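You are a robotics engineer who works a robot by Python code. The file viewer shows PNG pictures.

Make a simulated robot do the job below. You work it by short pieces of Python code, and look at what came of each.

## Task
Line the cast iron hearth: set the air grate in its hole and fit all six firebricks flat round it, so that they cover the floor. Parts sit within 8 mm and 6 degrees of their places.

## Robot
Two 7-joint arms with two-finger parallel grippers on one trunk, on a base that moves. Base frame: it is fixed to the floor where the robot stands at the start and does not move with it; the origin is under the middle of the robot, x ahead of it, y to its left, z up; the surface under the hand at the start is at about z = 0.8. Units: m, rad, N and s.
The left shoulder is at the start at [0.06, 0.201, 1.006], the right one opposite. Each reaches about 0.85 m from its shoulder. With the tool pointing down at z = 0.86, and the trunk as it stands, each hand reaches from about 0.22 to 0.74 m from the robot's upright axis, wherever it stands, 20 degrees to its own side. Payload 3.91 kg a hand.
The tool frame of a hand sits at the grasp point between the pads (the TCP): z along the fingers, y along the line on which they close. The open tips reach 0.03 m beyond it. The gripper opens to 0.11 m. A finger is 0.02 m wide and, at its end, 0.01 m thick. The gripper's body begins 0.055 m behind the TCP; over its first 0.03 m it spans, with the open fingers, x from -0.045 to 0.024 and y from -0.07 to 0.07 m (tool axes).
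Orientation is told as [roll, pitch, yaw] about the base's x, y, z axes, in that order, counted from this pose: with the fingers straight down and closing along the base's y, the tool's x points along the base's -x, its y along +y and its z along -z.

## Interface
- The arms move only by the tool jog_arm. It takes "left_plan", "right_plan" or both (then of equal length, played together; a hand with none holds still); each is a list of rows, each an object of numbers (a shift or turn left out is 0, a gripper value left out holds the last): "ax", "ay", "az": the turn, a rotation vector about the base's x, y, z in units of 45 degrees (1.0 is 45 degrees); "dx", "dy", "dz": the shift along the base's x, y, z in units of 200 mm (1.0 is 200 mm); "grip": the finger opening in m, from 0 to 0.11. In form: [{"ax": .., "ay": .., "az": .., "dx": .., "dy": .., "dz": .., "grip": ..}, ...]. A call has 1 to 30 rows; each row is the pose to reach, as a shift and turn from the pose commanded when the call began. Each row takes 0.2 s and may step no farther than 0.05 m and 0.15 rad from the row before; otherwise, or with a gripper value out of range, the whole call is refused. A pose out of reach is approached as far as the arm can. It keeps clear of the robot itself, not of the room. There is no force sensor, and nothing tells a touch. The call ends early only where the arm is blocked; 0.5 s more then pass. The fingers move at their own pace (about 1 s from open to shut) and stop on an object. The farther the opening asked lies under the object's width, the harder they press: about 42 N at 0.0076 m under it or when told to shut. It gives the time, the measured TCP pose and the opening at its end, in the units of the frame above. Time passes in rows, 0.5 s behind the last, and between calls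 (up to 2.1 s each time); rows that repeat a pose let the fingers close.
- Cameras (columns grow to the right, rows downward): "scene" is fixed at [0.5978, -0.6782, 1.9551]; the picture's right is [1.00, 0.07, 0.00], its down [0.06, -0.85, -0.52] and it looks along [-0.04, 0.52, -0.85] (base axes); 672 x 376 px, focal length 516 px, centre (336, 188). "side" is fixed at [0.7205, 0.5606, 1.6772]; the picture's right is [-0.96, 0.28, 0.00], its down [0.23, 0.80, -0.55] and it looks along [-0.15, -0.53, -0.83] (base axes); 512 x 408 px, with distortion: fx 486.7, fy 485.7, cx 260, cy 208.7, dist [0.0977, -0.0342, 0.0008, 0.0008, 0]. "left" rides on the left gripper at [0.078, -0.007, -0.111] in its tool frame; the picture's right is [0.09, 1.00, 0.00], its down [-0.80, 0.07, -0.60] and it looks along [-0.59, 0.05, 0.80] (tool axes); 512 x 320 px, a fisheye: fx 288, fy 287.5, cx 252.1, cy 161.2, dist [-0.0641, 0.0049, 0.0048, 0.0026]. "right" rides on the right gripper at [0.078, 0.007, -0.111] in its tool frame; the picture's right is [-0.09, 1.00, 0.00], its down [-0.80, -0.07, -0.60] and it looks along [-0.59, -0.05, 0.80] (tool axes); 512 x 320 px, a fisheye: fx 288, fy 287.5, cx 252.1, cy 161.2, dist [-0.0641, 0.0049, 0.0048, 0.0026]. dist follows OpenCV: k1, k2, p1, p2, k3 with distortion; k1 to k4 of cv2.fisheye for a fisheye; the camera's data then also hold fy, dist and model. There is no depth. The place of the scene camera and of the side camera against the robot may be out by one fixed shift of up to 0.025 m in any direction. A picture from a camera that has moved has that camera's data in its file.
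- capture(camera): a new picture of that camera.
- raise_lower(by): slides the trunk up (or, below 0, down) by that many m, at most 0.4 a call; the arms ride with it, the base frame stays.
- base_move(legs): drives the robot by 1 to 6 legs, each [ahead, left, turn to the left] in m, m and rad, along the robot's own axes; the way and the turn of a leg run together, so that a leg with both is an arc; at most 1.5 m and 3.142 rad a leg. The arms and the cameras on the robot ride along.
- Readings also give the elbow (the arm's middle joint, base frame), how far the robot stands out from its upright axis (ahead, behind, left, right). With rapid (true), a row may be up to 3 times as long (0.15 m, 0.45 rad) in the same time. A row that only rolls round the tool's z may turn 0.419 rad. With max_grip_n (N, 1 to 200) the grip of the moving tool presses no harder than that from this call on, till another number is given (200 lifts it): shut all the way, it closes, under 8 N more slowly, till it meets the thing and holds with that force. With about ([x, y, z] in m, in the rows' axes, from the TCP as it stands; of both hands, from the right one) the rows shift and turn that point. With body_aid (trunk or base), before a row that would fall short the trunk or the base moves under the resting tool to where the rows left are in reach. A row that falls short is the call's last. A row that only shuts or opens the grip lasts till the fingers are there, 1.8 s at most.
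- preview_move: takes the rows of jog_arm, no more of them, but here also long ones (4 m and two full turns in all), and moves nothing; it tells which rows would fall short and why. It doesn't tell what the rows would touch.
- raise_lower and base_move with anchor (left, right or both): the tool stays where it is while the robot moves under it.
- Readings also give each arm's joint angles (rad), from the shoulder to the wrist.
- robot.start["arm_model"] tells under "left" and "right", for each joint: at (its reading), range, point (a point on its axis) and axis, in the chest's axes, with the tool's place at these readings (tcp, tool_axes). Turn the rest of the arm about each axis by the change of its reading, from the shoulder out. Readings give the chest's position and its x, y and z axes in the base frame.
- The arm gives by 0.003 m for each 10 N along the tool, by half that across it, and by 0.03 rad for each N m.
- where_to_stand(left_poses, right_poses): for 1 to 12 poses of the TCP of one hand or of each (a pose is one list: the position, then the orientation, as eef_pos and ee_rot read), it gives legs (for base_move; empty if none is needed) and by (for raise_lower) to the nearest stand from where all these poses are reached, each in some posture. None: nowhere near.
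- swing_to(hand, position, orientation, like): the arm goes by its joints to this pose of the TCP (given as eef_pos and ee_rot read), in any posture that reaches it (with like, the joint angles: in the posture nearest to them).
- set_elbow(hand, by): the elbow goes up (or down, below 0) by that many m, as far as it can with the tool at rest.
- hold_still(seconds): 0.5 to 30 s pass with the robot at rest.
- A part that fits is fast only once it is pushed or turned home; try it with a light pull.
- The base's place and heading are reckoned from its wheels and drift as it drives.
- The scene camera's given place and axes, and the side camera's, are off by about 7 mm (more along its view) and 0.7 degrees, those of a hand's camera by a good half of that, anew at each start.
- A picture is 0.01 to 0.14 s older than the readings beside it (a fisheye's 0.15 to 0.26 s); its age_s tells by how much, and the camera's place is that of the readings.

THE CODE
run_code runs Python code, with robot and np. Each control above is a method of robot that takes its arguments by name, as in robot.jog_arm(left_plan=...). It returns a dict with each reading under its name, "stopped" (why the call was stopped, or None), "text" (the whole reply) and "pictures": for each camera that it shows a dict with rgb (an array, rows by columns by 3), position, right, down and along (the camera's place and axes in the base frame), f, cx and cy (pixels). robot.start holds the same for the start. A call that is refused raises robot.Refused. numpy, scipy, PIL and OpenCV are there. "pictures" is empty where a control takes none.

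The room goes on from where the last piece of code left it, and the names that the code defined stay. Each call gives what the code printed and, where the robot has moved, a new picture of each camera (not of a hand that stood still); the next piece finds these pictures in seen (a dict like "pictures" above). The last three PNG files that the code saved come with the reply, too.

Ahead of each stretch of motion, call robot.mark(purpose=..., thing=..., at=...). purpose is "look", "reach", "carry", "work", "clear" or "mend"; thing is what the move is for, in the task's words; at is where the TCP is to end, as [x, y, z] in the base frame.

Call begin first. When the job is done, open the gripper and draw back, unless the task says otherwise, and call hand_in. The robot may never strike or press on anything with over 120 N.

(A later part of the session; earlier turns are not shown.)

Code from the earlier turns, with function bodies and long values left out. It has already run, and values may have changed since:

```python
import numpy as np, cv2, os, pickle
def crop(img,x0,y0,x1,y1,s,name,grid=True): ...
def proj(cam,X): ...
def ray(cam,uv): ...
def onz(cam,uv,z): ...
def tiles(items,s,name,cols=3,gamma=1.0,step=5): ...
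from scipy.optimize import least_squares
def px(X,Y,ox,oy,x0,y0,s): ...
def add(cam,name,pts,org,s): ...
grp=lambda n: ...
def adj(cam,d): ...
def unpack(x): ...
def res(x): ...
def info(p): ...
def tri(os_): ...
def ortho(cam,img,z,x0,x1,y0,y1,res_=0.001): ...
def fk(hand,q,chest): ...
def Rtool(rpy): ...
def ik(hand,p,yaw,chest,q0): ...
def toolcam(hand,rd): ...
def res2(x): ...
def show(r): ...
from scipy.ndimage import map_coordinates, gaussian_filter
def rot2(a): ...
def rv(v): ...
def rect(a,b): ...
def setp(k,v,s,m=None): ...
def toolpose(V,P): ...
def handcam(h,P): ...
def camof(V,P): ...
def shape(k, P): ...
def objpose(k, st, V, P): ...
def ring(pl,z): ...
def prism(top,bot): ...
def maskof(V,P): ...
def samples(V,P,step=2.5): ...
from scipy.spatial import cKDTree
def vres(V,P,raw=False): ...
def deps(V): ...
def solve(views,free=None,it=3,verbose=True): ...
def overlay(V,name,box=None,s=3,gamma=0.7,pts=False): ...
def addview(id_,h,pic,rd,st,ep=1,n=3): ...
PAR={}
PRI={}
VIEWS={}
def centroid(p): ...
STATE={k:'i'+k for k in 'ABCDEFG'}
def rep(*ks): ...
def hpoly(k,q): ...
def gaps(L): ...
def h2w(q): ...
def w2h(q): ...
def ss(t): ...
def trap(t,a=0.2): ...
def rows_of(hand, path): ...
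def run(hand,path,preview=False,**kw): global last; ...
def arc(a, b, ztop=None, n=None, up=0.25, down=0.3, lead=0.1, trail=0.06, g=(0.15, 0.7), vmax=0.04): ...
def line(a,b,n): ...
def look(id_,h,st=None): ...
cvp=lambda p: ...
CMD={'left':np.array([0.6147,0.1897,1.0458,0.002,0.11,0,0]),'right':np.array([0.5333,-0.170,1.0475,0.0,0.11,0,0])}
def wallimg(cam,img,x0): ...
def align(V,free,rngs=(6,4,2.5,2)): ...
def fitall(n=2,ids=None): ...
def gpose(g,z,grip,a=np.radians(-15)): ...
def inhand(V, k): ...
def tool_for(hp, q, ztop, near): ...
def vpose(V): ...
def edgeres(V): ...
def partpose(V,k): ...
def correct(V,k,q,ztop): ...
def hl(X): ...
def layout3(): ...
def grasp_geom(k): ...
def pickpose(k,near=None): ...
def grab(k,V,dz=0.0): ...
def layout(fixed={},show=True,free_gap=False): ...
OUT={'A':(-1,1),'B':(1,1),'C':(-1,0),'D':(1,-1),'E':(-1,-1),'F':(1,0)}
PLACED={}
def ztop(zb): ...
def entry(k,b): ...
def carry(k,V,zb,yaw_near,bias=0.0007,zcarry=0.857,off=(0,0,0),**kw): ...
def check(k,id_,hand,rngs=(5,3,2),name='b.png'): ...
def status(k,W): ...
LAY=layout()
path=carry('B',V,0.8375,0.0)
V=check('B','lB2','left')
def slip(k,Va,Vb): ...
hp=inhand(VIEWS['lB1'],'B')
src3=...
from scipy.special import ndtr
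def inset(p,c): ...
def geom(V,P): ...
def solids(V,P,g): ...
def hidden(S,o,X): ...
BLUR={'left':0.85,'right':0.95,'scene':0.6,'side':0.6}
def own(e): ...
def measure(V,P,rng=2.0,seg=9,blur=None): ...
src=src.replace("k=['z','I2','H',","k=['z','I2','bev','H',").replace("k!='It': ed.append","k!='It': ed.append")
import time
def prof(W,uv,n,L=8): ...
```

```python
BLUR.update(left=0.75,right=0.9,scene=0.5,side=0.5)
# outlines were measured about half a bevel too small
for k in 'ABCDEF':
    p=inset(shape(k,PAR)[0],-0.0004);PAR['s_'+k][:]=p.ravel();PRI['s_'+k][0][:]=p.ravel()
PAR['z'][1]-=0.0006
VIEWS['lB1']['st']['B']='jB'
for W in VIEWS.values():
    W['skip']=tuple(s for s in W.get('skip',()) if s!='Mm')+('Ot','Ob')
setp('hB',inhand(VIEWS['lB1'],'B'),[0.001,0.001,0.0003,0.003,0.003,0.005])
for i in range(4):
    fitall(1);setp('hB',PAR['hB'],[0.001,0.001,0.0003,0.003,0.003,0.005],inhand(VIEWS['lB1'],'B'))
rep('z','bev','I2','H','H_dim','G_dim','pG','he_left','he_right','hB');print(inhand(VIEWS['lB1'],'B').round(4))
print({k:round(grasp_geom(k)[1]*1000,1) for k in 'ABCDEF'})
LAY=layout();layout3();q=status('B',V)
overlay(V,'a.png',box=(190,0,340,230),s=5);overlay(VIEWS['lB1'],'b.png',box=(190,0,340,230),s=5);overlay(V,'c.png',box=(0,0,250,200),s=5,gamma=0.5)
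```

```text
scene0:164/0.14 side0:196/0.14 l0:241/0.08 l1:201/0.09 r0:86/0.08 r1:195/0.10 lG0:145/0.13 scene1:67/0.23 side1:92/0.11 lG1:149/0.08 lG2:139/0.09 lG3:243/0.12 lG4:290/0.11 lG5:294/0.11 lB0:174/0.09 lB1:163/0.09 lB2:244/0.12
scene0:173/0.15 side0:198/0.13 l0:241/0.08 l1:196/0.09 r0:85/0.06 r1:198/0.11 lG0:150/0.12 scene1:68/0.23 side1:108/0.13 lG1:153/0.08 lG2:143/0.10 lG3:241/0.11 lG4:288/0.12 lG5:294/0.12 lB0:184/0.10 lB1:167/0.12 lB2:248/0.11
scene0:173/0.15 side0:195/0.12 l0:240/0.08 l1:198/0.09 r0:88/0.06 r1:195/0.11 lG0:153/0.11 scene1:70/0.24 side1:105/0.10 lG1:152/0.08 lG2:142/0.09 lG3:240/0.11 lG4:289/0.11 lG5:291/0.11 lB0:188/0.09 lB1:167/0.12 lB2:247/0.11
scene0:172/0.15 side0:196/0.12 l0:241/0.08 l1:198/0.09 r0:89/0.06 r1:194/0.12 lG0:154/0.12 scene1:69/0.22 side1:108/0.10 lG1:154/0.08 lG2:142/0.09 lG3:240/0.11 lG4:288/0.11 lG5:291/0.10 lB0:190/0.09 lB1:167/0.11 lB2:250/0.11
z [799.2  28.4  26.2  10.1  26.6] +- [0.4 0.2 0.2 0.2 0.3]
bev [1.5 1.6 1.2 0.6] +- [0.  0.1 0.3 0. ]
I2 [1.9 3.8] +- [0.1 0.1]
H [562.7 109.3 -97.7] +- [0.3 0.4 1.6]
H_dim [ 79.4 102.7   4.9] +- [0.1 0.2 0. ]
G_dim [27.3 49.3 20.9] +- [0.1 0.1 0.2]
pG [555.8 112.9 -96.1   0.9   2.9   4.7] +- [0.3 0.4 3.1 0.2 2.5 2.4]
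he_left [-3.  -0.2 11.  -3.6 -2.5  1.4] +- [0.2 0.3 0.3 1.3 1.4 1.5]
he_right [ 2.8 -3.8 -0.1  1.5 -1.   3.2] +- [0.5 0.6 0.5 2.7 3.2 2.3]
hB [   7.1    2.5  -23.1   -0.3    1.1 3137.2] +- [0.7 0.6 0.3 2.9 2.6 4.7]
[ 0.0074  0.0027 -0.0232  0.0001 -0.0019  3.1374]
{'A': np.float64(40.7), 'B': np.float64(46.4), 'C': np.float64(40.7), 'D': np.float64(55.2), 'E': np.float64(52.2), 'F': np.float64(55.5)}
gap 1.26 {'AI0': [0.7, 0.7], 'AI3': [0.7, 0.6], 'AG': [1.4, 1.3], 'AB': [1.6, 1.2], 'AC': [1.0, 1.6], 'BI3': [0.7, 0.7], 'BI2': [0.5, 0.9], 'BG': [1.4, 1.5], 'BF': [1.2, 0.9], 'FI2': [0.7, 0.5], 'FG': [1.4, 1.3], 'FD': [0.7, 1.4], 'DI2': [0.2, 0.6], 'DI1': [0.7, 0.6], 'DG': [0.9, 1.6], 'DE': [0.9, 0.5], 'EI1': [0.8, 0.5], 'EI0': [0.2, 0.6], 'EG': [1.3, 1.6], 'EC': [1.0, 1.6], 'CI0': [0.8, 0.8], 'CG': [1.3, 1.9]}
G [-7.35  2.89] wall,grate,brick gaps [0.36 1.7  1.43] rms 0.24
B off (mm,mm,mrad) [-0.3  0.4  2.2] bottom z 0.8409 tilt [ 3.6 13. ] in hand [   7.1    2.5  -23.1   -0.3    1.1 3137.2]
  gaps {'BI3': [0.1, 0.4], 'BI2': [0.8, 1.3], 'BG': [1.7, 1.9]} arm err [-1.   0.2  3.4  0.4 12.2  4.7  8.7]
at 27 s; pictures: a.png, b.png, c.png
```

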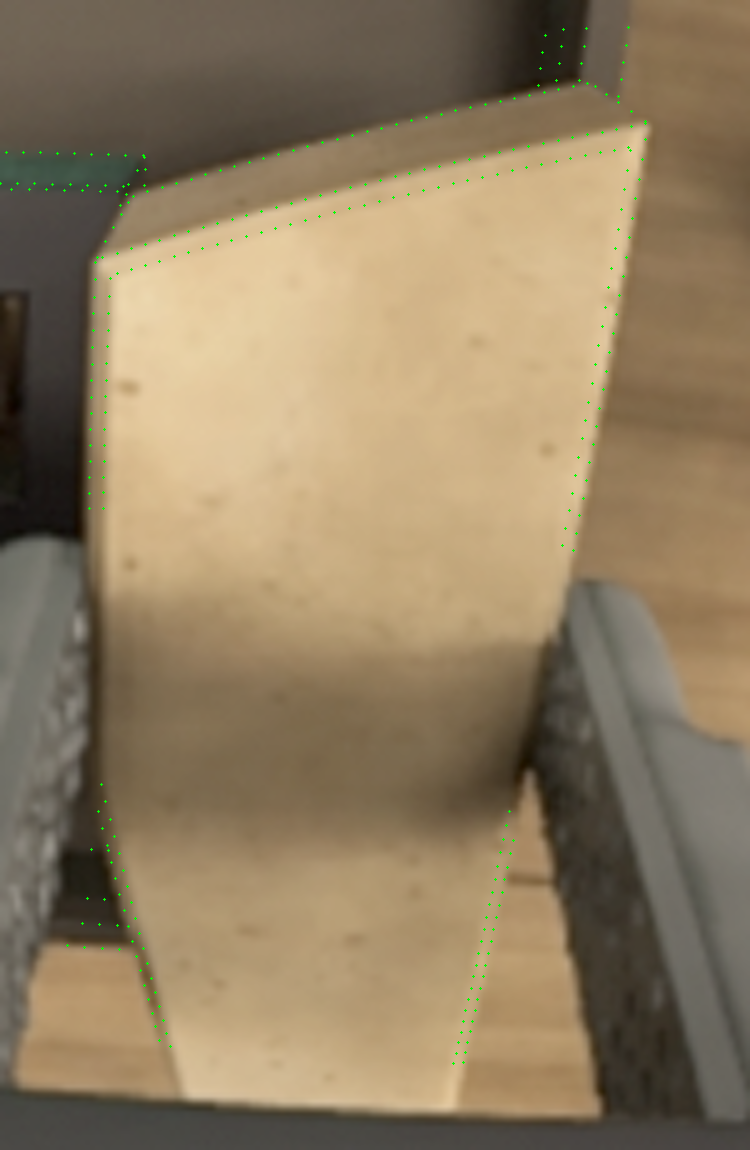

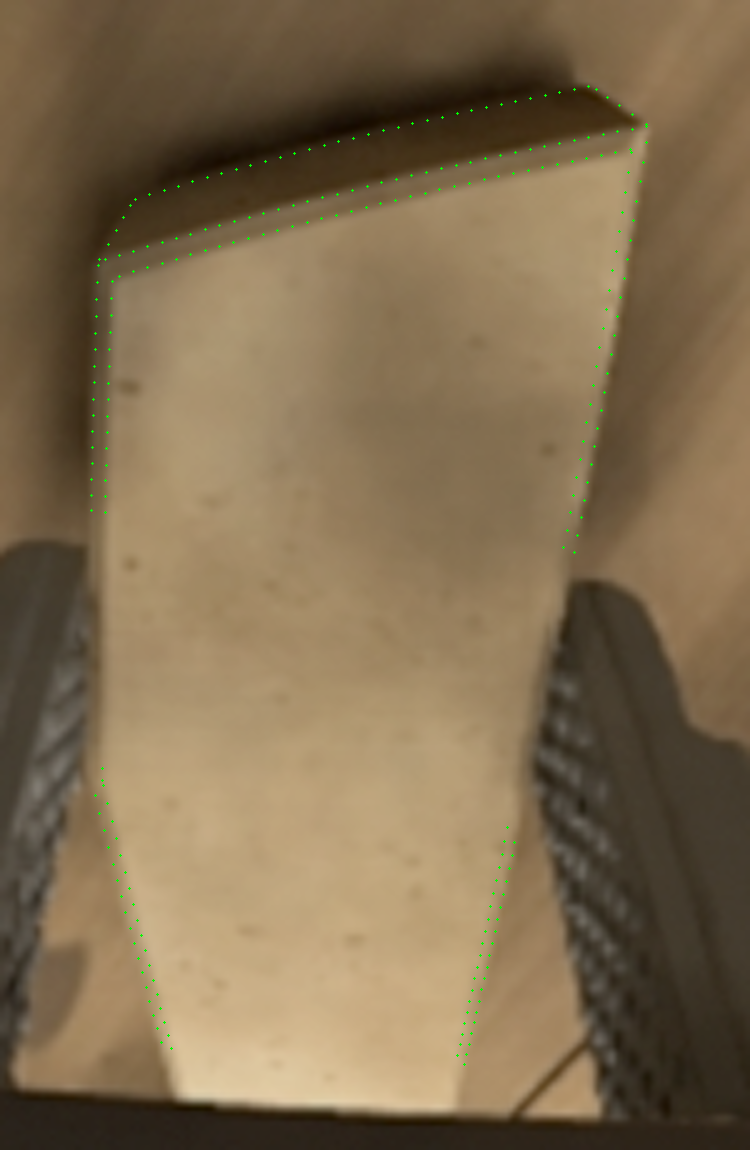

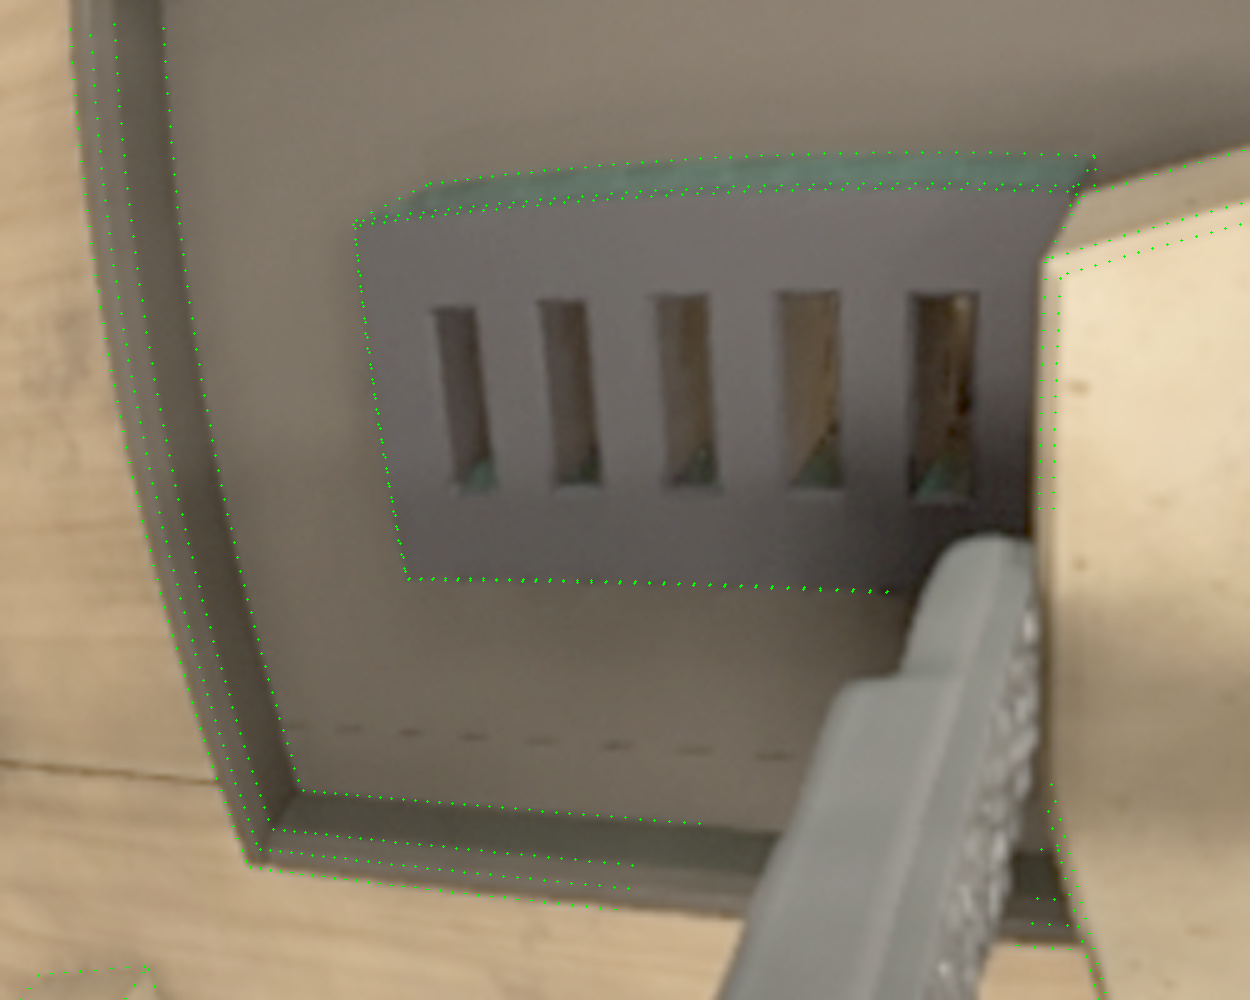

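```python
def lower(k,V,zb,q=None,n=4,frac=0.5):
    hand=V['cam'];c=correct(V,k,LAY[k] if q is None else q,ztop(zb));a=CMD[hand].copy();print('step',((c-a)*1000).round(1))
    t=np.arange(1,n+1)/n;path=a+(c-a)*ss(t/frac)[:,None];path[:,2]=a[2]+(c[2]-a[2])*ss(t)
    return run(hand,path)
def check(k,id_,hand,rngs=(4,2,1.5),name='b.png',ref=None):
    STATE[k]='h'+k;W=look(id_,hand)
    if ref is not None and slip(k,ref,W)>0.6:
        print('MOVED IN HAND');nm='h'+k+id_;setp(nm,PAR[ref['st'][k]] if ref['st'][k][0]=='h' else PAR['h'+k],[0.001,0.001,0.001,0.02,0.03,0.008]);W['st'][k]=nm
        align(W,['v_'+id_,nm],rngs)
    else:
        align(W,['v_'+id_],rngs)
    status(k,W);overlay(W,name);return W
r=lower('B',V,0.8245,entry('B',0.0001))
V=check('B','lB3','left',ref=V)
```

```text
step [  0.1  -0.2 -16.5  -2.2   0.   -3.7 -13. ]
left t 28.7 stopped None cmd [0.578, 0.1849, 0.8726, -0.0966, 0.0338, -0.0045, -0.0098] 
  pos [0.5768, 0.1842, 0.8727] [-0.004, -0.004, -0.094] gap 0.046 q [-0.229, 0.557, -0.101, 1.847, -0.398, 0.826, 0.33] chest [0.1306, 0.0192, 1.0056]
slip (corr,dx,dy px) near/far half [[0.99, 0.0, 0.0], [0.95, 0.0, 0.0]]
lB3 240 0.13
B off (mm,mm,mrad) [ 0.  -0.4  2.3] bottom z 0.8224 tilt [-4.7 -3.5] in hand [   7.1    2.5  -23.1   -0.3    1.1 3137.2]
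  gaps {'BI3': [0.9, 1.2], 'BI2': [0.4, 0.9], 'BG': [0.9, 1.1]} arm err [-1.2 -0.2  1.3  2.8 12.2 -0.1  5.2]
at 29 s; pictures: scene, left, side, b.png
```

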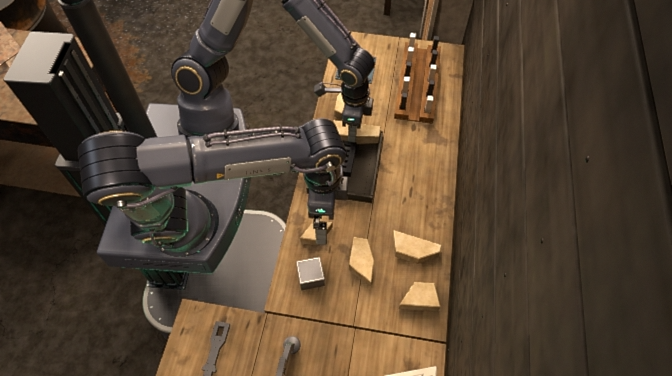

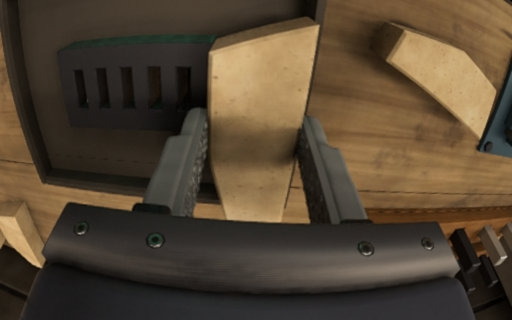

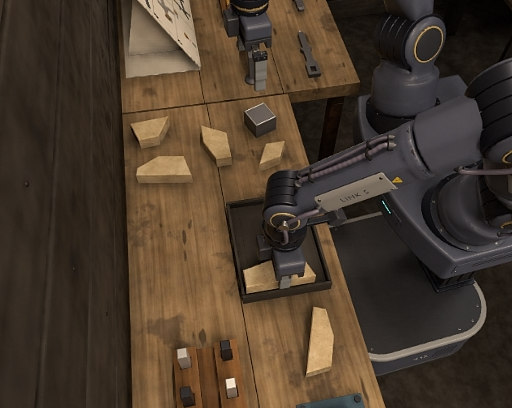

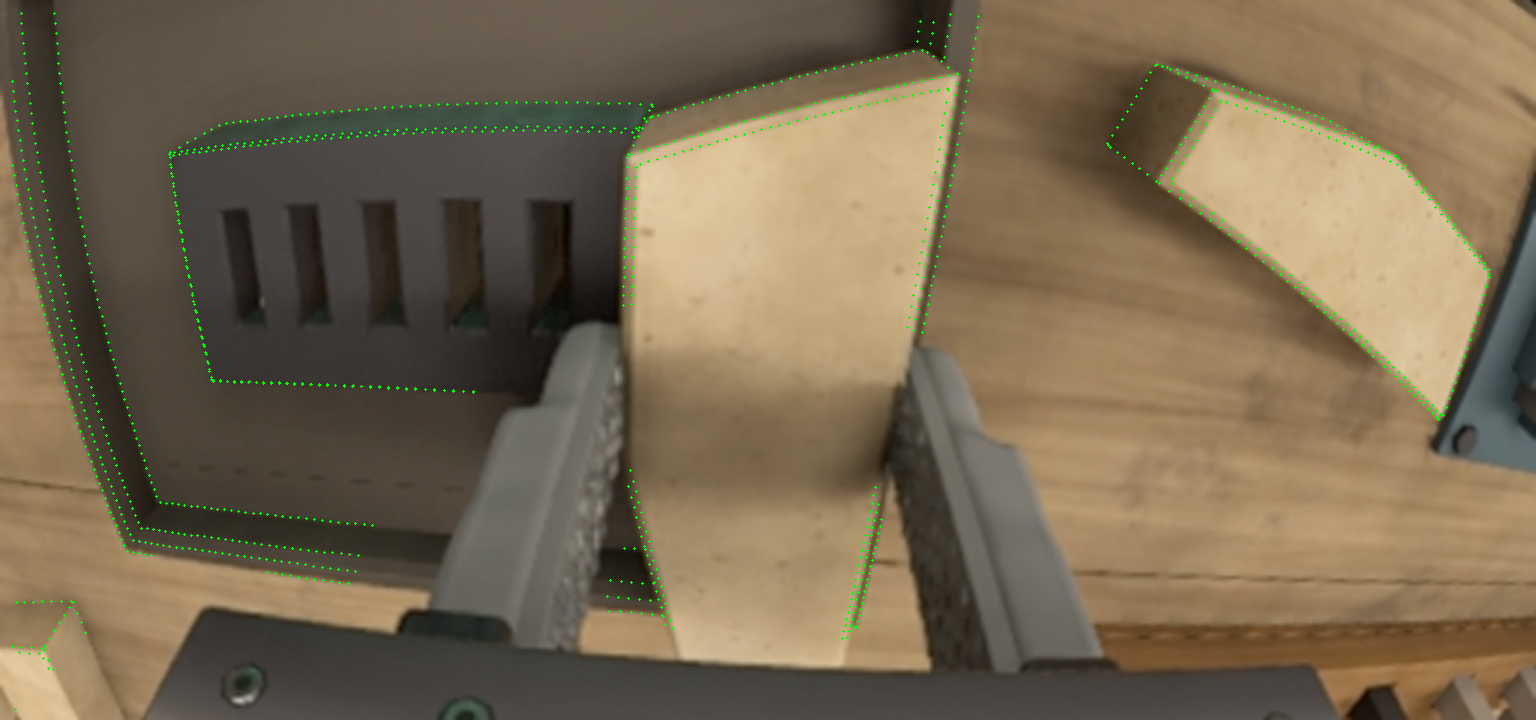

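```python
r=lower('B',V,0.8092,LAY['B']+[0,0.0001,0],n=3)
V=check('B','lB4','left',ref=V)
```

```text
step [  0.1   0.4 -13.2  -2.4   0.    4.7   3.5]
left t 29.6 stopped None cmd [0.5781, 0.1853, 0.8595, -0.0989, 0.0338, 0.0002, -0.0063] 
  pos [0.5779, 0.1846, 0.8641] [-0.005, -0.004, -0.102] gap 0.046 q [-0.22, 0.579, -0.103, 1.85, -0.405, 0.799, 0.323] chest [0.1302, 0.019, 1.0059]
slip (corr,dx,dy px) near/far half [[0.99, 0.0, 0.0], [0.97, 0.0, 0.0]]
lB4 216 0.1
B off (mm,mm,mrad) [-0.1 -0.1 -7.5] bottom z 0.8126 tilt [ 0.8 -1.1] in hand [   7.1    2.5  -23.1   -0.3    1.1 3137.2]
  gaps {'BI3': [1.3, 0.3], 'BI2': [0.6, 0.9], 'BG': [1.7, 1.3]} arm err [-1.4 -0.4  4.7 -4.8 12.2  0.7  4.1]
at 30 s; pictures: scene, left, side, b.png
```

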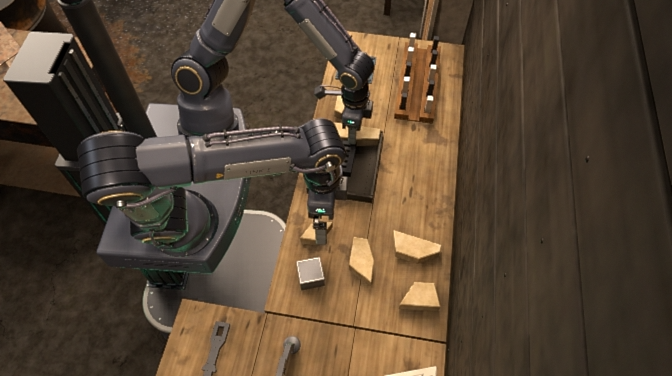

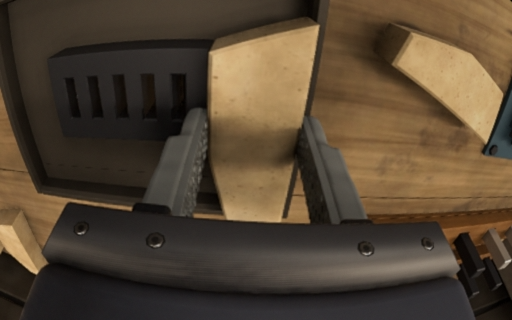

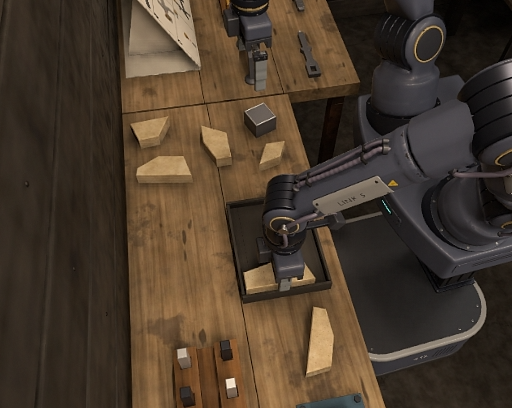

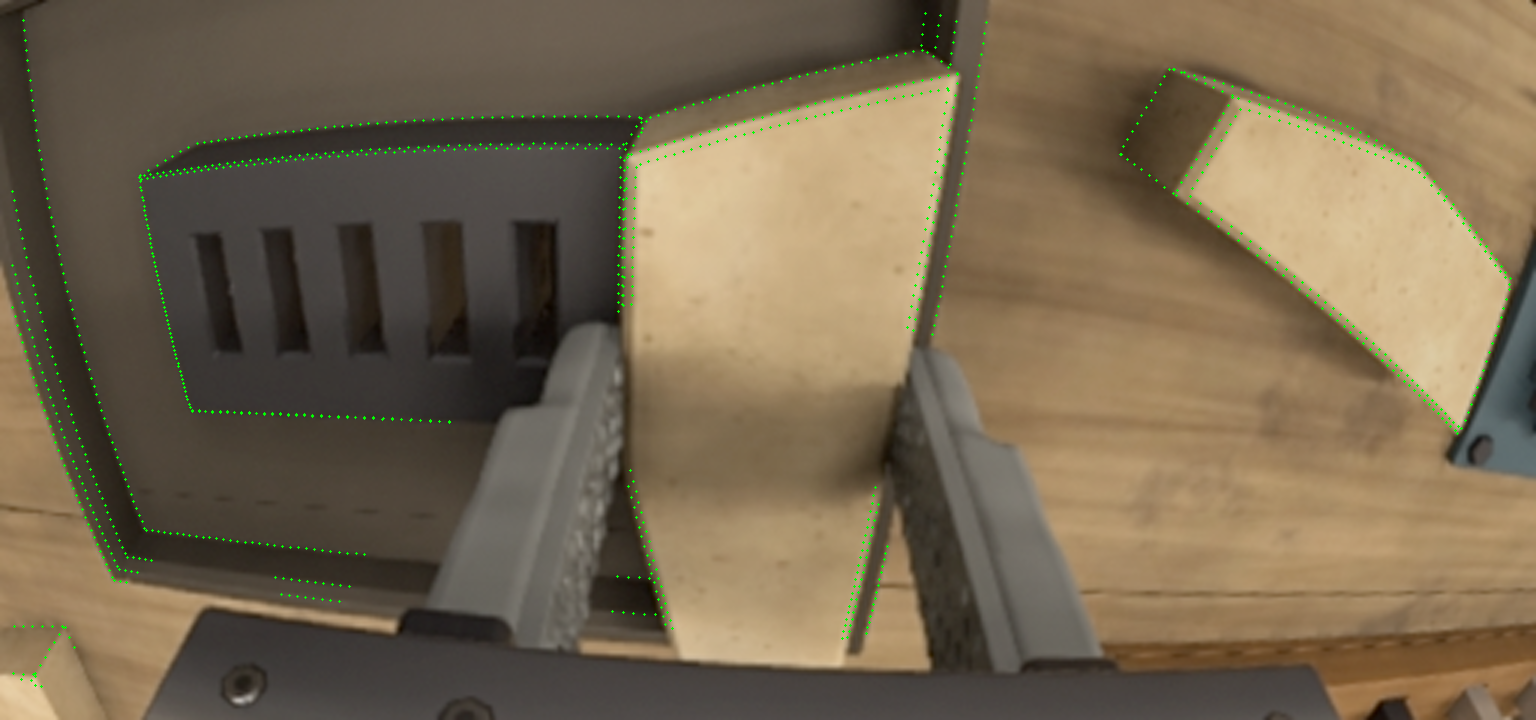

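```python
def release(k,V,dz=0.0,id_=None,dyaw=0.0):
    hand=V['cam'];q,zt,_=partpose(V,k);q[2]=LAY[k][2]+(q[2]-LAY[k][2]+np.pi)%(2*np.pi)-np.pi
    c=CMD[hand].copy();c[2]+=dz;c[3]+=dyaw;cc=c.copy();cc[4]=grasp_geom(k)[1]+0.010
    run(hand,([c,c] if dz else [])+[cc])
    setp('p'+k,[*h2w(q),0,0,0],[0.002,0.002,0.02,0.002,0.02,0.02]);STATE[k]='p'+k
    W=look(id_ or hand[0]+k+'r',hand);align(W,['v_'+W['id'],'p'+k],(4,2,1.5));q=status(k,W);PLACED[k]=q;print('tips z',round(vpose(W)[2]-0.03,4));overlay(W,'b.png');return W
V=release('B',V,dz=-0.0028,dyaw=0.003)
```

```text
left t 30.7 stopped None cmd [0.5781, 0.1853, 0.8567, -0.0959, 0.0564, 0.0002, -0.0063] 
  pos [0.5765, 0.1857, 0.8637] [-0.012, -0.001, -0.095] gap 0.056 q [-0.209, 0.581, -0.099, 1.843, -0.394, 0.801, 0.316] chest [0.1311, 0.0191, 1.0062]
lBr 243 0.16
B off (mm,mm,mrad) [ -0.7   0.3 -10.1] bottom z 0.8115 tilt [-7.2  1.9] in hand [ 583.5  187.2 3031.     2.2   -7.2    1.9]
  gaps {'BI3': [1.0, -0.3], 'BI2': [1.3, 1.4], 'BG': [2.3, 1.7]} arm err [ -0.6   2.7   7.1   0.6  -0.4 -11.8   6.5]
tips z 0.8338
at 31 s; pictures: scene, left, side, b.png
```

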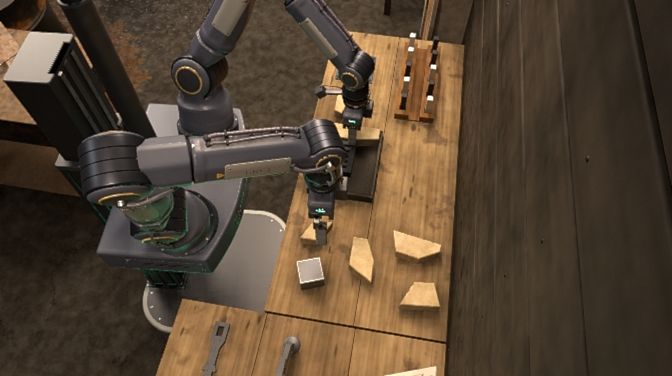

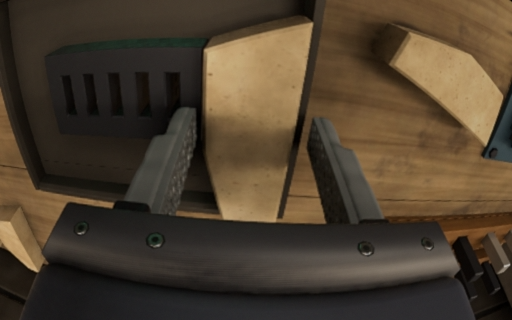

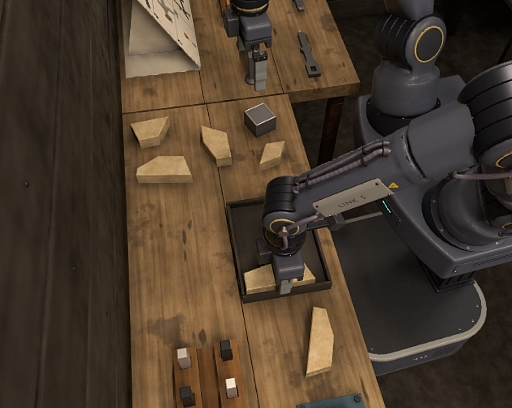

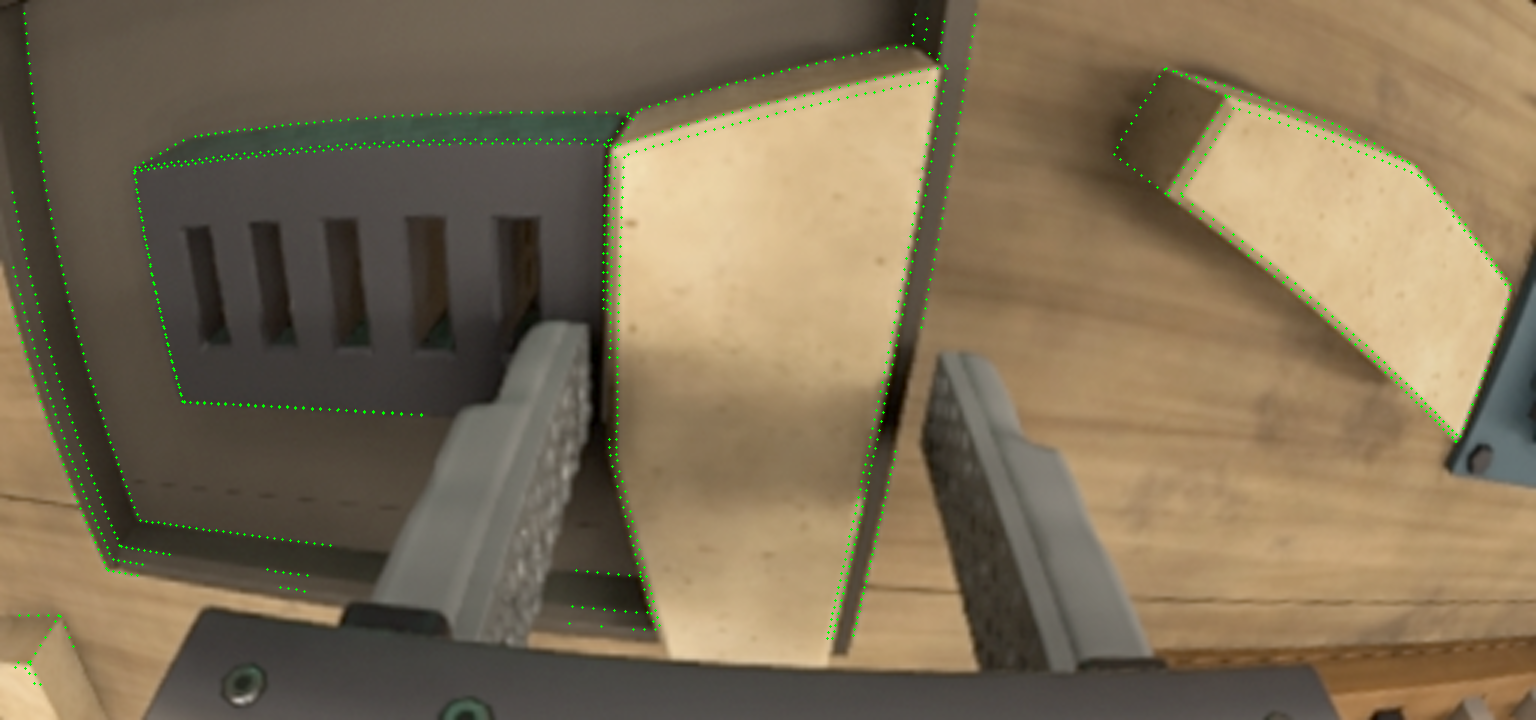

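```python
def refit_placed(k,W,q0=None):
    best=[]
    for dz in(0.0,0.002):
        for du in(-0.0005,0.0005):
          for dv in(-0.0005,0.0005):
            q=(LAY[k] if q0 is None else q0)+[du,dv,0];PAR['p'+k][:]=[*h2w(q),dz,0,0];PRI['p'+k][0][:]=[*h2w(LAY[k]),0,0,0]
            for rg in(2.5,1.5,1.5):
                measure(W,PAR,rng=rg);solve([W],free=['p'+k,'v_'+W['id']],it=2,verbose=False)
            sel=np.array([W['ed'][int(i)][0][0]==k for i in W['ob'][:,0]]);e=vres(W,PAR,True)[sel]
            best.append((-(np.exp(-(e/0.3)**2)).sum(),PAR['p'+k].copy()));print(round(best[-1][0]),(np.r_[w2h(PAR['p'+k][:3])-LAY[k],PAR['p'+k][3:]]*1000).round(1),end=' ; ')
    PAR['p'+k][:]=min(best,key=lambda a:a[0])[1];print();align(W,['v_'+W['id'],'p'+k],(1.5,));PLACED[k]=status(k,W)
refit_placed('B',V)
overlay(V,'a.png',box=(170,0,340,230),s=5)
Pn={c:robot.capture(camera=c)['pictures'][c] for c in('side',)}
tiles([(Pn['side']['rgb'],220,230,120,80)],10,'b.png',cols=1,gamma=0.6,step=10)
```

```text
-43 [-0.3  0.2 -1.1  1.4 -5.5 -1.9] ; -43 [-0.3  0.2 -1.   1.3 -5.5 -1.8] ; -43 [-0.3  0.2 -1.1  1.4 -5.5 -1.9] ; -43 [-0.3  0.2 -1.   1.3 -5.5 -1.8] ; -43 [-0.3  0.2 -1.1  1.4 -5.4 -1.9] ; -43 [-0.3  0.2 -1.1  1.3 -5.5 -1.9] ; -43 [-0.3  0.2 -1.1  1.4 -5.5 -1.9] ; -43 [-0.3  0.2 -1.1  1.4 -6.  -2. ] ; 
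lBr 248 0.13
B off (mm,mm,mrad) [-0.3  0.2 -1. ] bottom z 0.8106 tilt [-5.5 -1.8] in hand [ 583.9  187.  3040.     1.3   -5.5   -1.8]
  gaps {'BI3': [0.5, 0.4], 'BI2': [0.7, 1.2], 'BG': [1.7, 1.6]} arm err [ -0.6   2.7   7.1   0.6  -0.4 -11.7   6.6]
at 31 s; pictures: a.png, b.png
```

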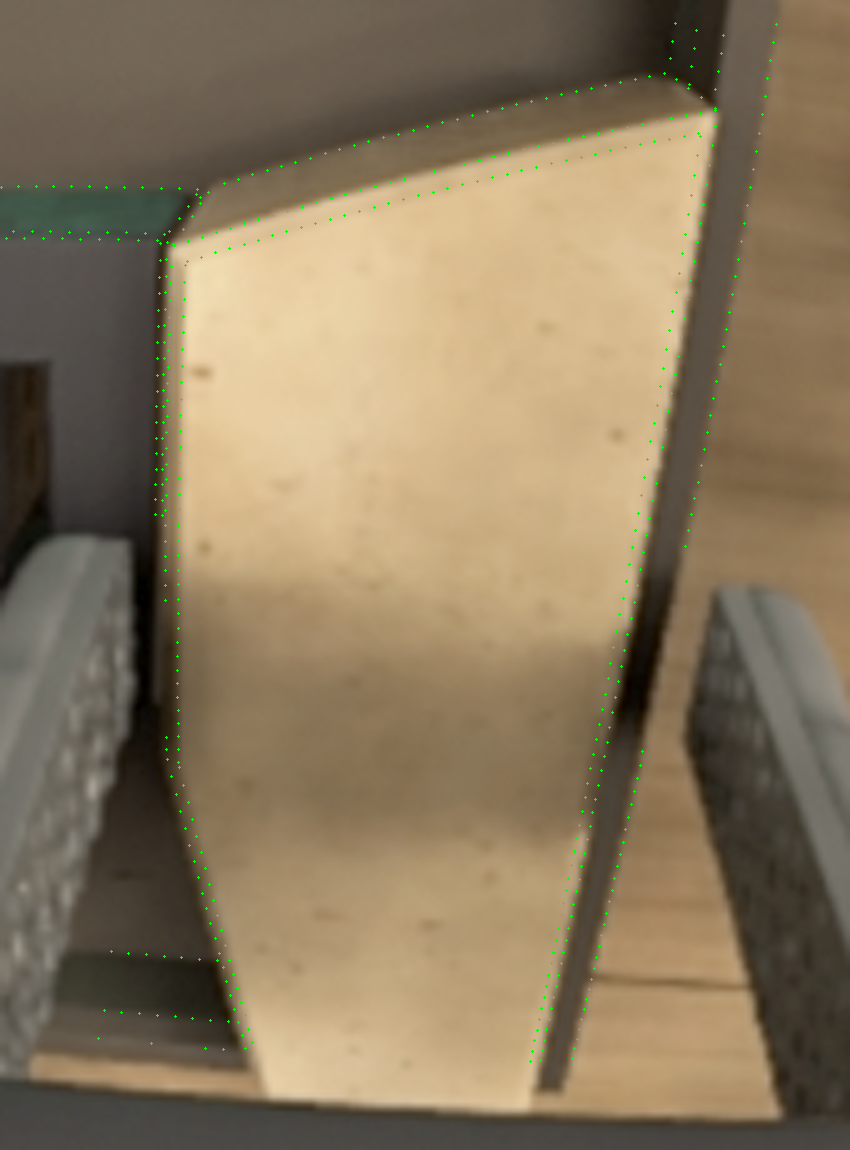

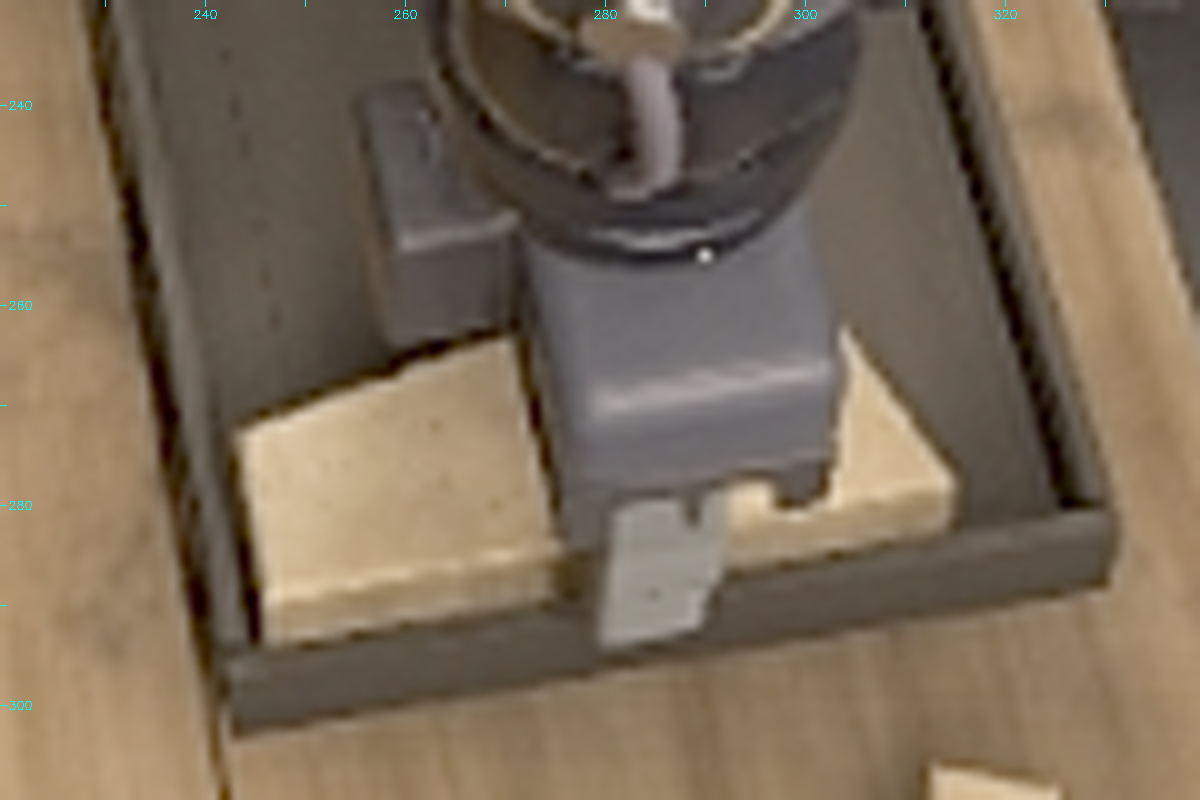

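```python
DEPTH=0.0052
print('hardy top',tri([(camof(VIEWS['scene0'],PAR),(349,52)),(camof(VIEWS['l0'],PAR),(457,128))]).round(3))
def reach(k,hand,ztop_=0.892,**kw):
    t=pickpose(k);hov=t.copy();hov[2]+=0.022
    if 'yaw_near' in kw: hov[3]+=2*np.pi*np.round((kw.pop('yaw_near')-hov[3])/(2*np.pi))
    par=dict(up=0.2,down=0.28,lead=0.13,trail=0.08,g=(0.25,0.8));par.update(kw)
    path=arc(CMD[hand],hov,ztop=ztop_,**par);print(len(path),'rows');print(path[:4,:5].round(3))
    robot.mark(purpose='reach',thing='firebrick',at=[float(x) for x in t[:3]])
    return path
def at_hover(k,hand):
    W=look(hand[0]+k+'0',hand);align(W,['v_'+W['id']],(5,3,2,1.5));print('arm err',((vpose(W)-W['cmd'])*1000).round(1));overlay(W,'b.png');return W
path=reach('A','left',up=0.3,lead=0.2,down=0.3,trail=0.05,g=(0.3,0.8))
r=run('left',path)
V=at_hover('A','left')
```

```text
hardy top [0.547 0.49  0.838]
14 rows
[[ 0.578  0.185  0.862 -0.096  0.056]
 [ 0.578  0.185  0.873 -0.096  0.056]
 [ 0.578  0.185  0.885 -0.094  0.056]
 [ 0.577  0.191  0.892 -0.042  0.056]]
left t 33.9 stopped None cmd [0.5482, 0.3247, 0.8744, 1.1311, 0.0567, 0.0, 0.0] 
  pos [0.5464, 0.3251, 0.875] [0.002, 0.003, 1.133] gap 0.0559 q [-0.147, 0.422, -0.433, 1.899, -0.236, 0.784, 1.045] chest [0.1306, 0.0197, 1.0057]
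lA0 69 0.24
arm err [-0.3  1.1  0.3  8.  -0.8 -3.   2. ]
at 34 s; pictures: scene, left, side, b.png
```

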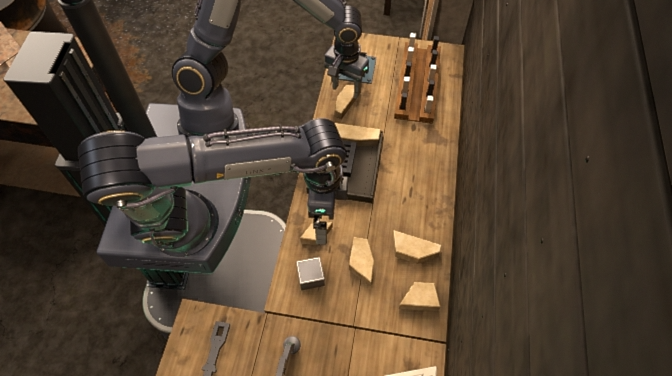

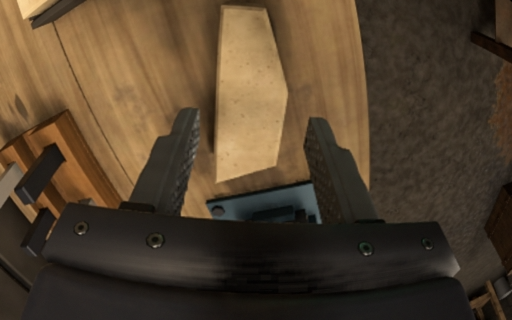

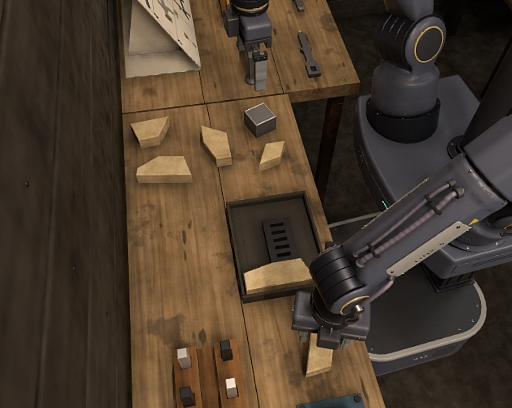

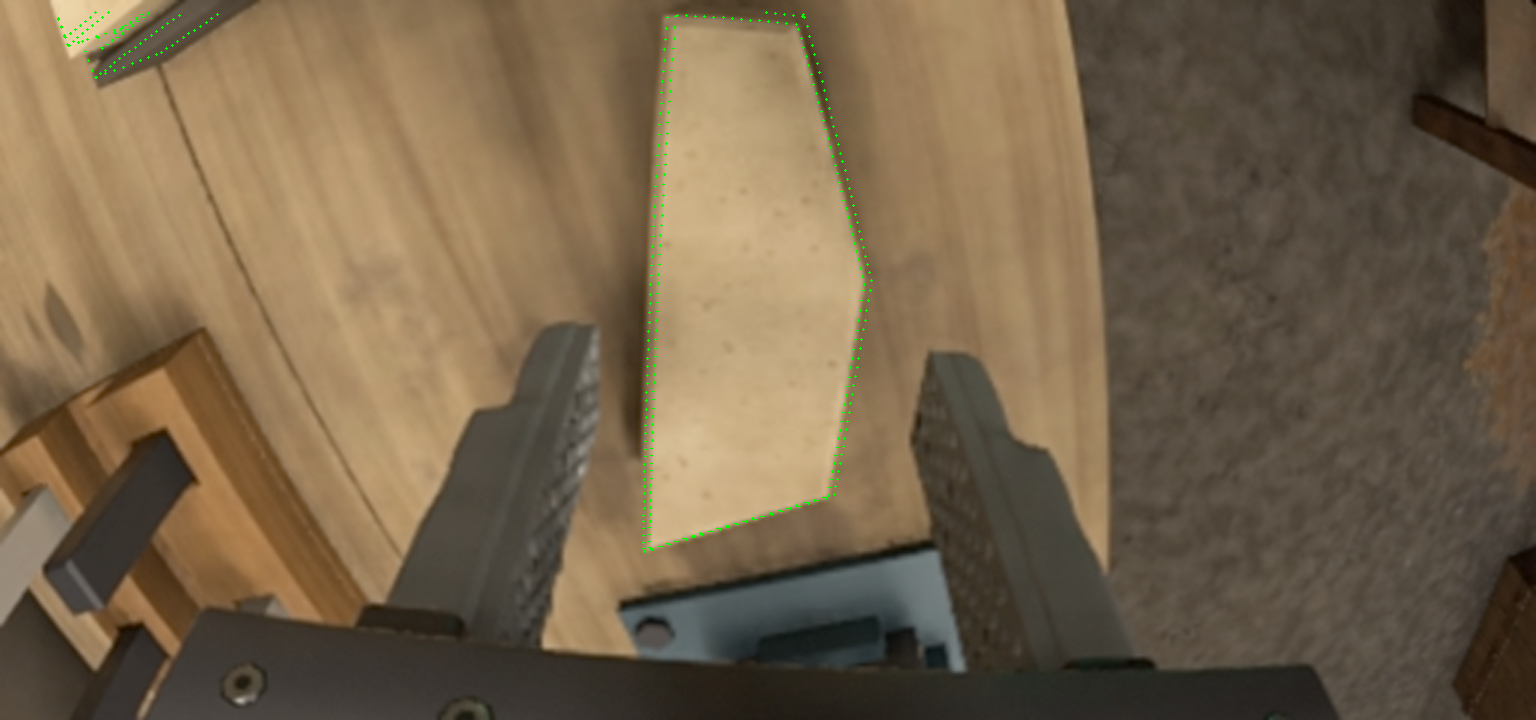

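```python
PAR['v_lA0'][:]=0
for rg in(5,4,3,2):
    measure(V,PAR,rng=rg);solve([V,VIEWS['l0'],VIEWS['l1'],VIEWS['side0'],VIEWS['scene0'],VIEWS['lB2'],VIEWS['lB3'],VIEWS['lG3']],free=['v_lA0','iA','s_A'],it=2)
fitall(2);rep('z','I2','H_dim','pG','pB','he_left','v_lA0','iA');print((shape('A',PAR)[0]*1000).round(1).tolist());print('arm err',((vpose(V)-V['cmd'])*1000).round(1))
overlay(V,'a.png',box=(0,0,320,200),s=5)
```

```text
lA0:74/0.18 l0:241/0.08 l1:198/0.09 side0:196/0.11 scene0:172/0.15 lB2:250/0.11 lB3:240/0.12 lG3:240/0.11
lA0:70/0.21 l0:241/0.08 l1:198/0.09 side0:196/0.11 scene0:172/0.14 lB2:250/0.11 lB3:240/0.12 lG3:240/0.12
lA0:63/0.21 l0:241/0.08 l1:198/0.09 side0:196/0.12 scene0:172/0.14 lB2:250/0.11 lB3:240/0.13 lG3:240/0.12
lA0:56/0.26 l0:241/0.08 l1:198/0.09 side0:196/0.12 scene0:172/0.14 lB2:250/0.11 lB3:240/0.13 lG3:240/0.12
scene0:171/0.16 side0:198/0.12 l0:243/0.08 l1:199/0.10 r0:89/0.07 r1:194/0.11 lG0:153/0.12 scene1:69/0.19 side1:109/0.10 lG1:156/0.07 lG2:142/0.08 lG3:239/0.13 lG4:289/0.11 lG5:293/0.11 lB0:194/0.08 lB1:167/0.11 lB2:249/0.11 lB3:239/0.12 lB4:219/0.09 lBr:244/0.12 lA0:67/0.37
z [799.4  28.4  26.1  10.1  26.5] +- [0.4 0.2 0.2 0.2 0.3]
I2 [2.1 3.7] +- [0.1 0.1]
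H_dim [ 79.4 102.7   4.9] +- [0.1 0.1 0. ]
pG [555.8 112.4 -94.8   0.8   2.3   4.1] +- [0.3 0.3 2.5 0.2 2.4 2.2]
pB [ 583.8  186.6 3040.3    1.4   -4.4   -2.3] +- [ 0.7  0.7  5.6  0.5 15.1  5.9]
he_left [-3.1 -0.4 11.1 -4.5 -2.4  0.4] +- [0.2 0.2 0.2 1.1 1.2 1.4]
v_lA0 [ 0.8  0.5 -0.9  0.9 -2.1  6.8] +- [0.4 0.4 0.4 3.  3.6 2.4]
iA [ 548.3  319.8 1138.8] +- [ 1.   1.  17.1]
[[40.6, 22.4], [-9.8, 22.7], [-58.4, 5.1], [-58.4, -17.8], [59.9, -18.3]]
arm err [-0.7  0.9  0.4  8.2 -0.8 -2.7  0.8]
at 34 s; pictures: a.png
```

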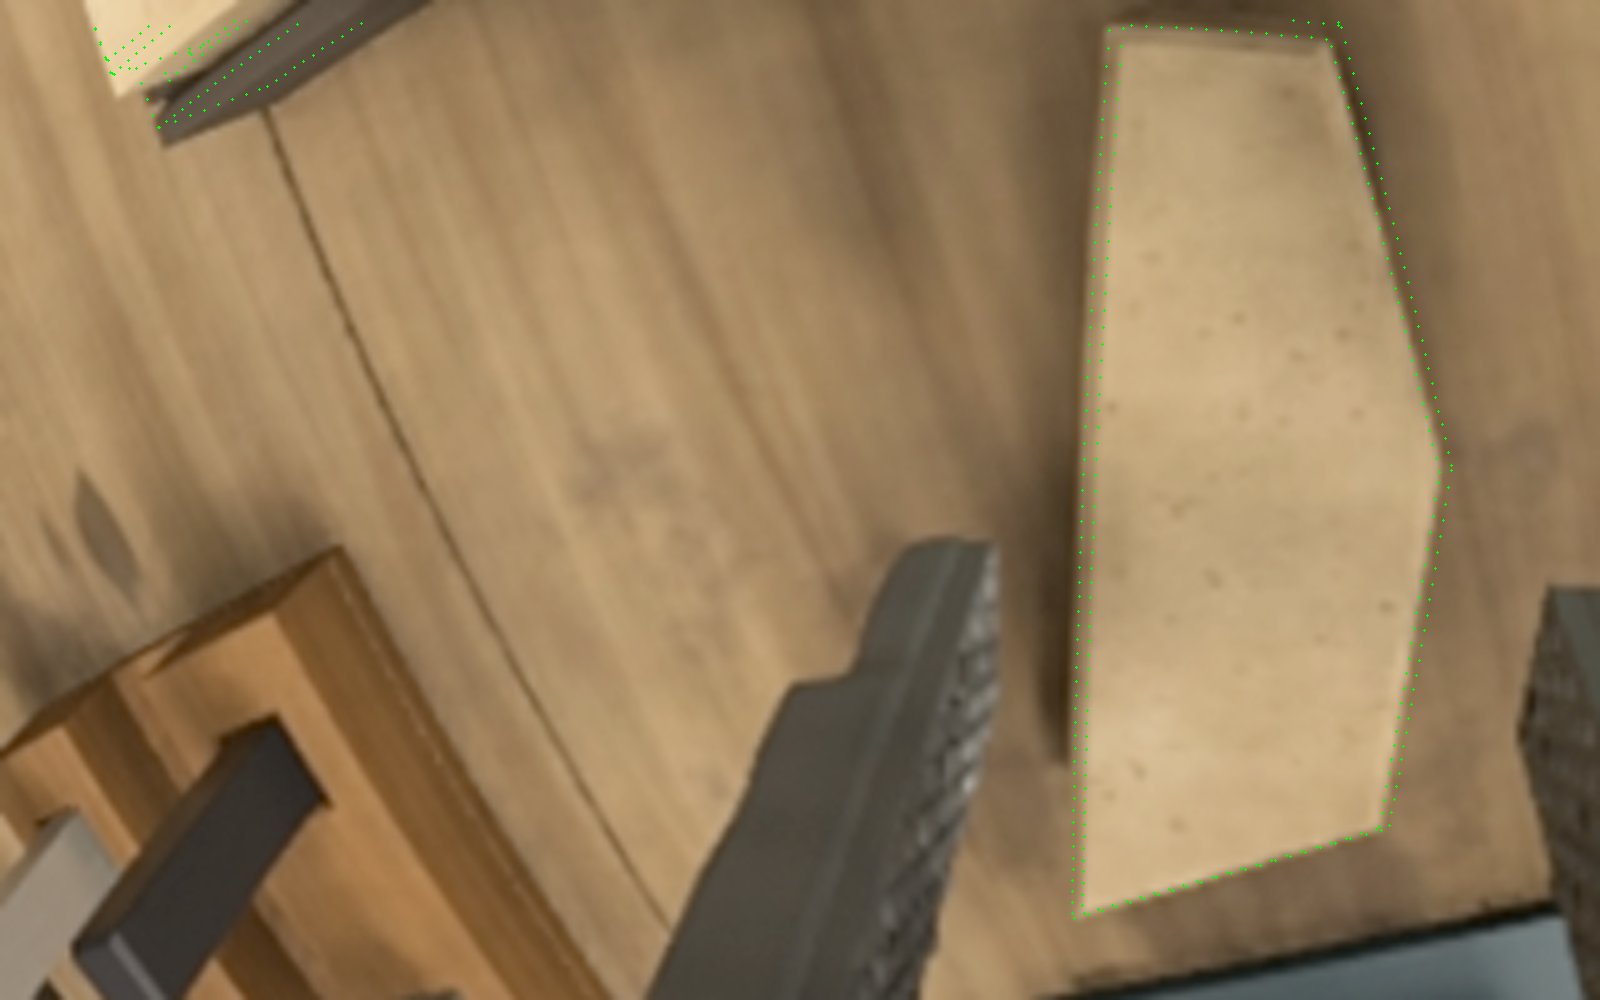

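```python
src=src.replace("    if 'tips' in V:\n","    if 'pts' in V:\n        r.append(((proj(camof(V,P),[g[a][i] for a,i,_ in V['pts']])-np.array([p[2] for p in V['pts']]))/0.5).ravel())\n    if 'tips' in V:\n")
exec(src);exec(src3);BLUR.update(left=0.75,right=0.9,scene=0.5,side=0.5)
def pin(W,pts,s,org=(0,0),free=()):
    W['pts']=[(a,i,px(x,y,0,0,*org,s)) for a,i,x,y in pts];W['ob']=np.zeros((0,7))
    solve([W],free=['v_'+W['id']]+list(free),it=4,verbose=False);print('pin res',(vres(W,PAR)*0.5).round(1))
pin(V,[('At',3,1106,24),('At',2,1331,33),('At',1,1443,468),('At',0,1388,830),('At',4,1073,920),('Ht',3,166,148),('Bt',0,119,98)],5)
align(V,['v_lA0'],(1.5,1.5));print('arm err',((vpose(V)-V['cmd'])*1000).round(1))
fitall(2);rep('z','I2','H_dim','pG','pB','he_left','v_lA0','iA');print((shape('A',PAR)[0]*1000).round(1).tolist());print('arm err',((vpose(V)-V['cmd'])*1000).round(1))
overlay(V,'a.png',box=(0,0,320,200),s=5)
```

```text
pin res [-0.5 -0.2 -0.3  0.5  0.4  0.6 -0.  -0.5  0.6  0.1 -0.3 -0.2 -0.1 -0.7]
lA0 71 0.22
arm err [-1.6 -0.4  2.8 -3.3 -0.8 -6.   4.4]
scene0:171/0.16 side0:197/0.12 l0:239/0.07 l1:195/0.10 r0:90/0.06 r1:197/0.11 lG0:149/0.12 scene1:68/0.23 side1:108/0.09 lG1:152/0.07 lG2:142/0.08 lG3:243/0.12 lG4:292/0.10 lG5:290/0.11 lB0:195/0.08 lB1:167/0.11 lB2:248/0.10 lB3:240/0.11 lB4:219/0.08 lBr:246/0.11 lA0:72/0.15
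z [799.3  28.4  26.1  10.1  26.5] +- [0.4 0.2 0.2 0.2 0.3]
I2 [2.1 3.7] +- [0.  0.1]
H_dim [ 79.4 102.7   4.9] +- [0.1 0.1 0. ]
pG [555.8 112.6 -95.    0.8   2.3   4.2] +- [0.3 0.3 2.4 0.2 2.3 2.3]
pB [ 583.9  186.8 3040.5    1.5   -3.5   -4.7] +- [ 0.7  0.7  5.4  0.4 14.3  5.2]
he_left [-3.1 -0.2 11.  -4.1 -2.2  1.3] +- [0.2 0.2 0.2 1.1 1.2 1.4]
v_lA0 [-0.  -0.7  1.2 -2.3 -0.2 -3.5] +- [0.4 0.4 0.4 2.5 3.4 1.6]
iA [ 548.4  319.8 1137.4] +- [ 1.  1. 17.]
[[40.8, 22.6], [-10.2, 22.5], [-58.4, 5.0], [-58.3, -17.6], [59.8, -18.4]]
arm err [-1.5 -0.3  2.5 -2.2 -0.8 -5.9  2.7]
at 34 s; pictures: a.png
```

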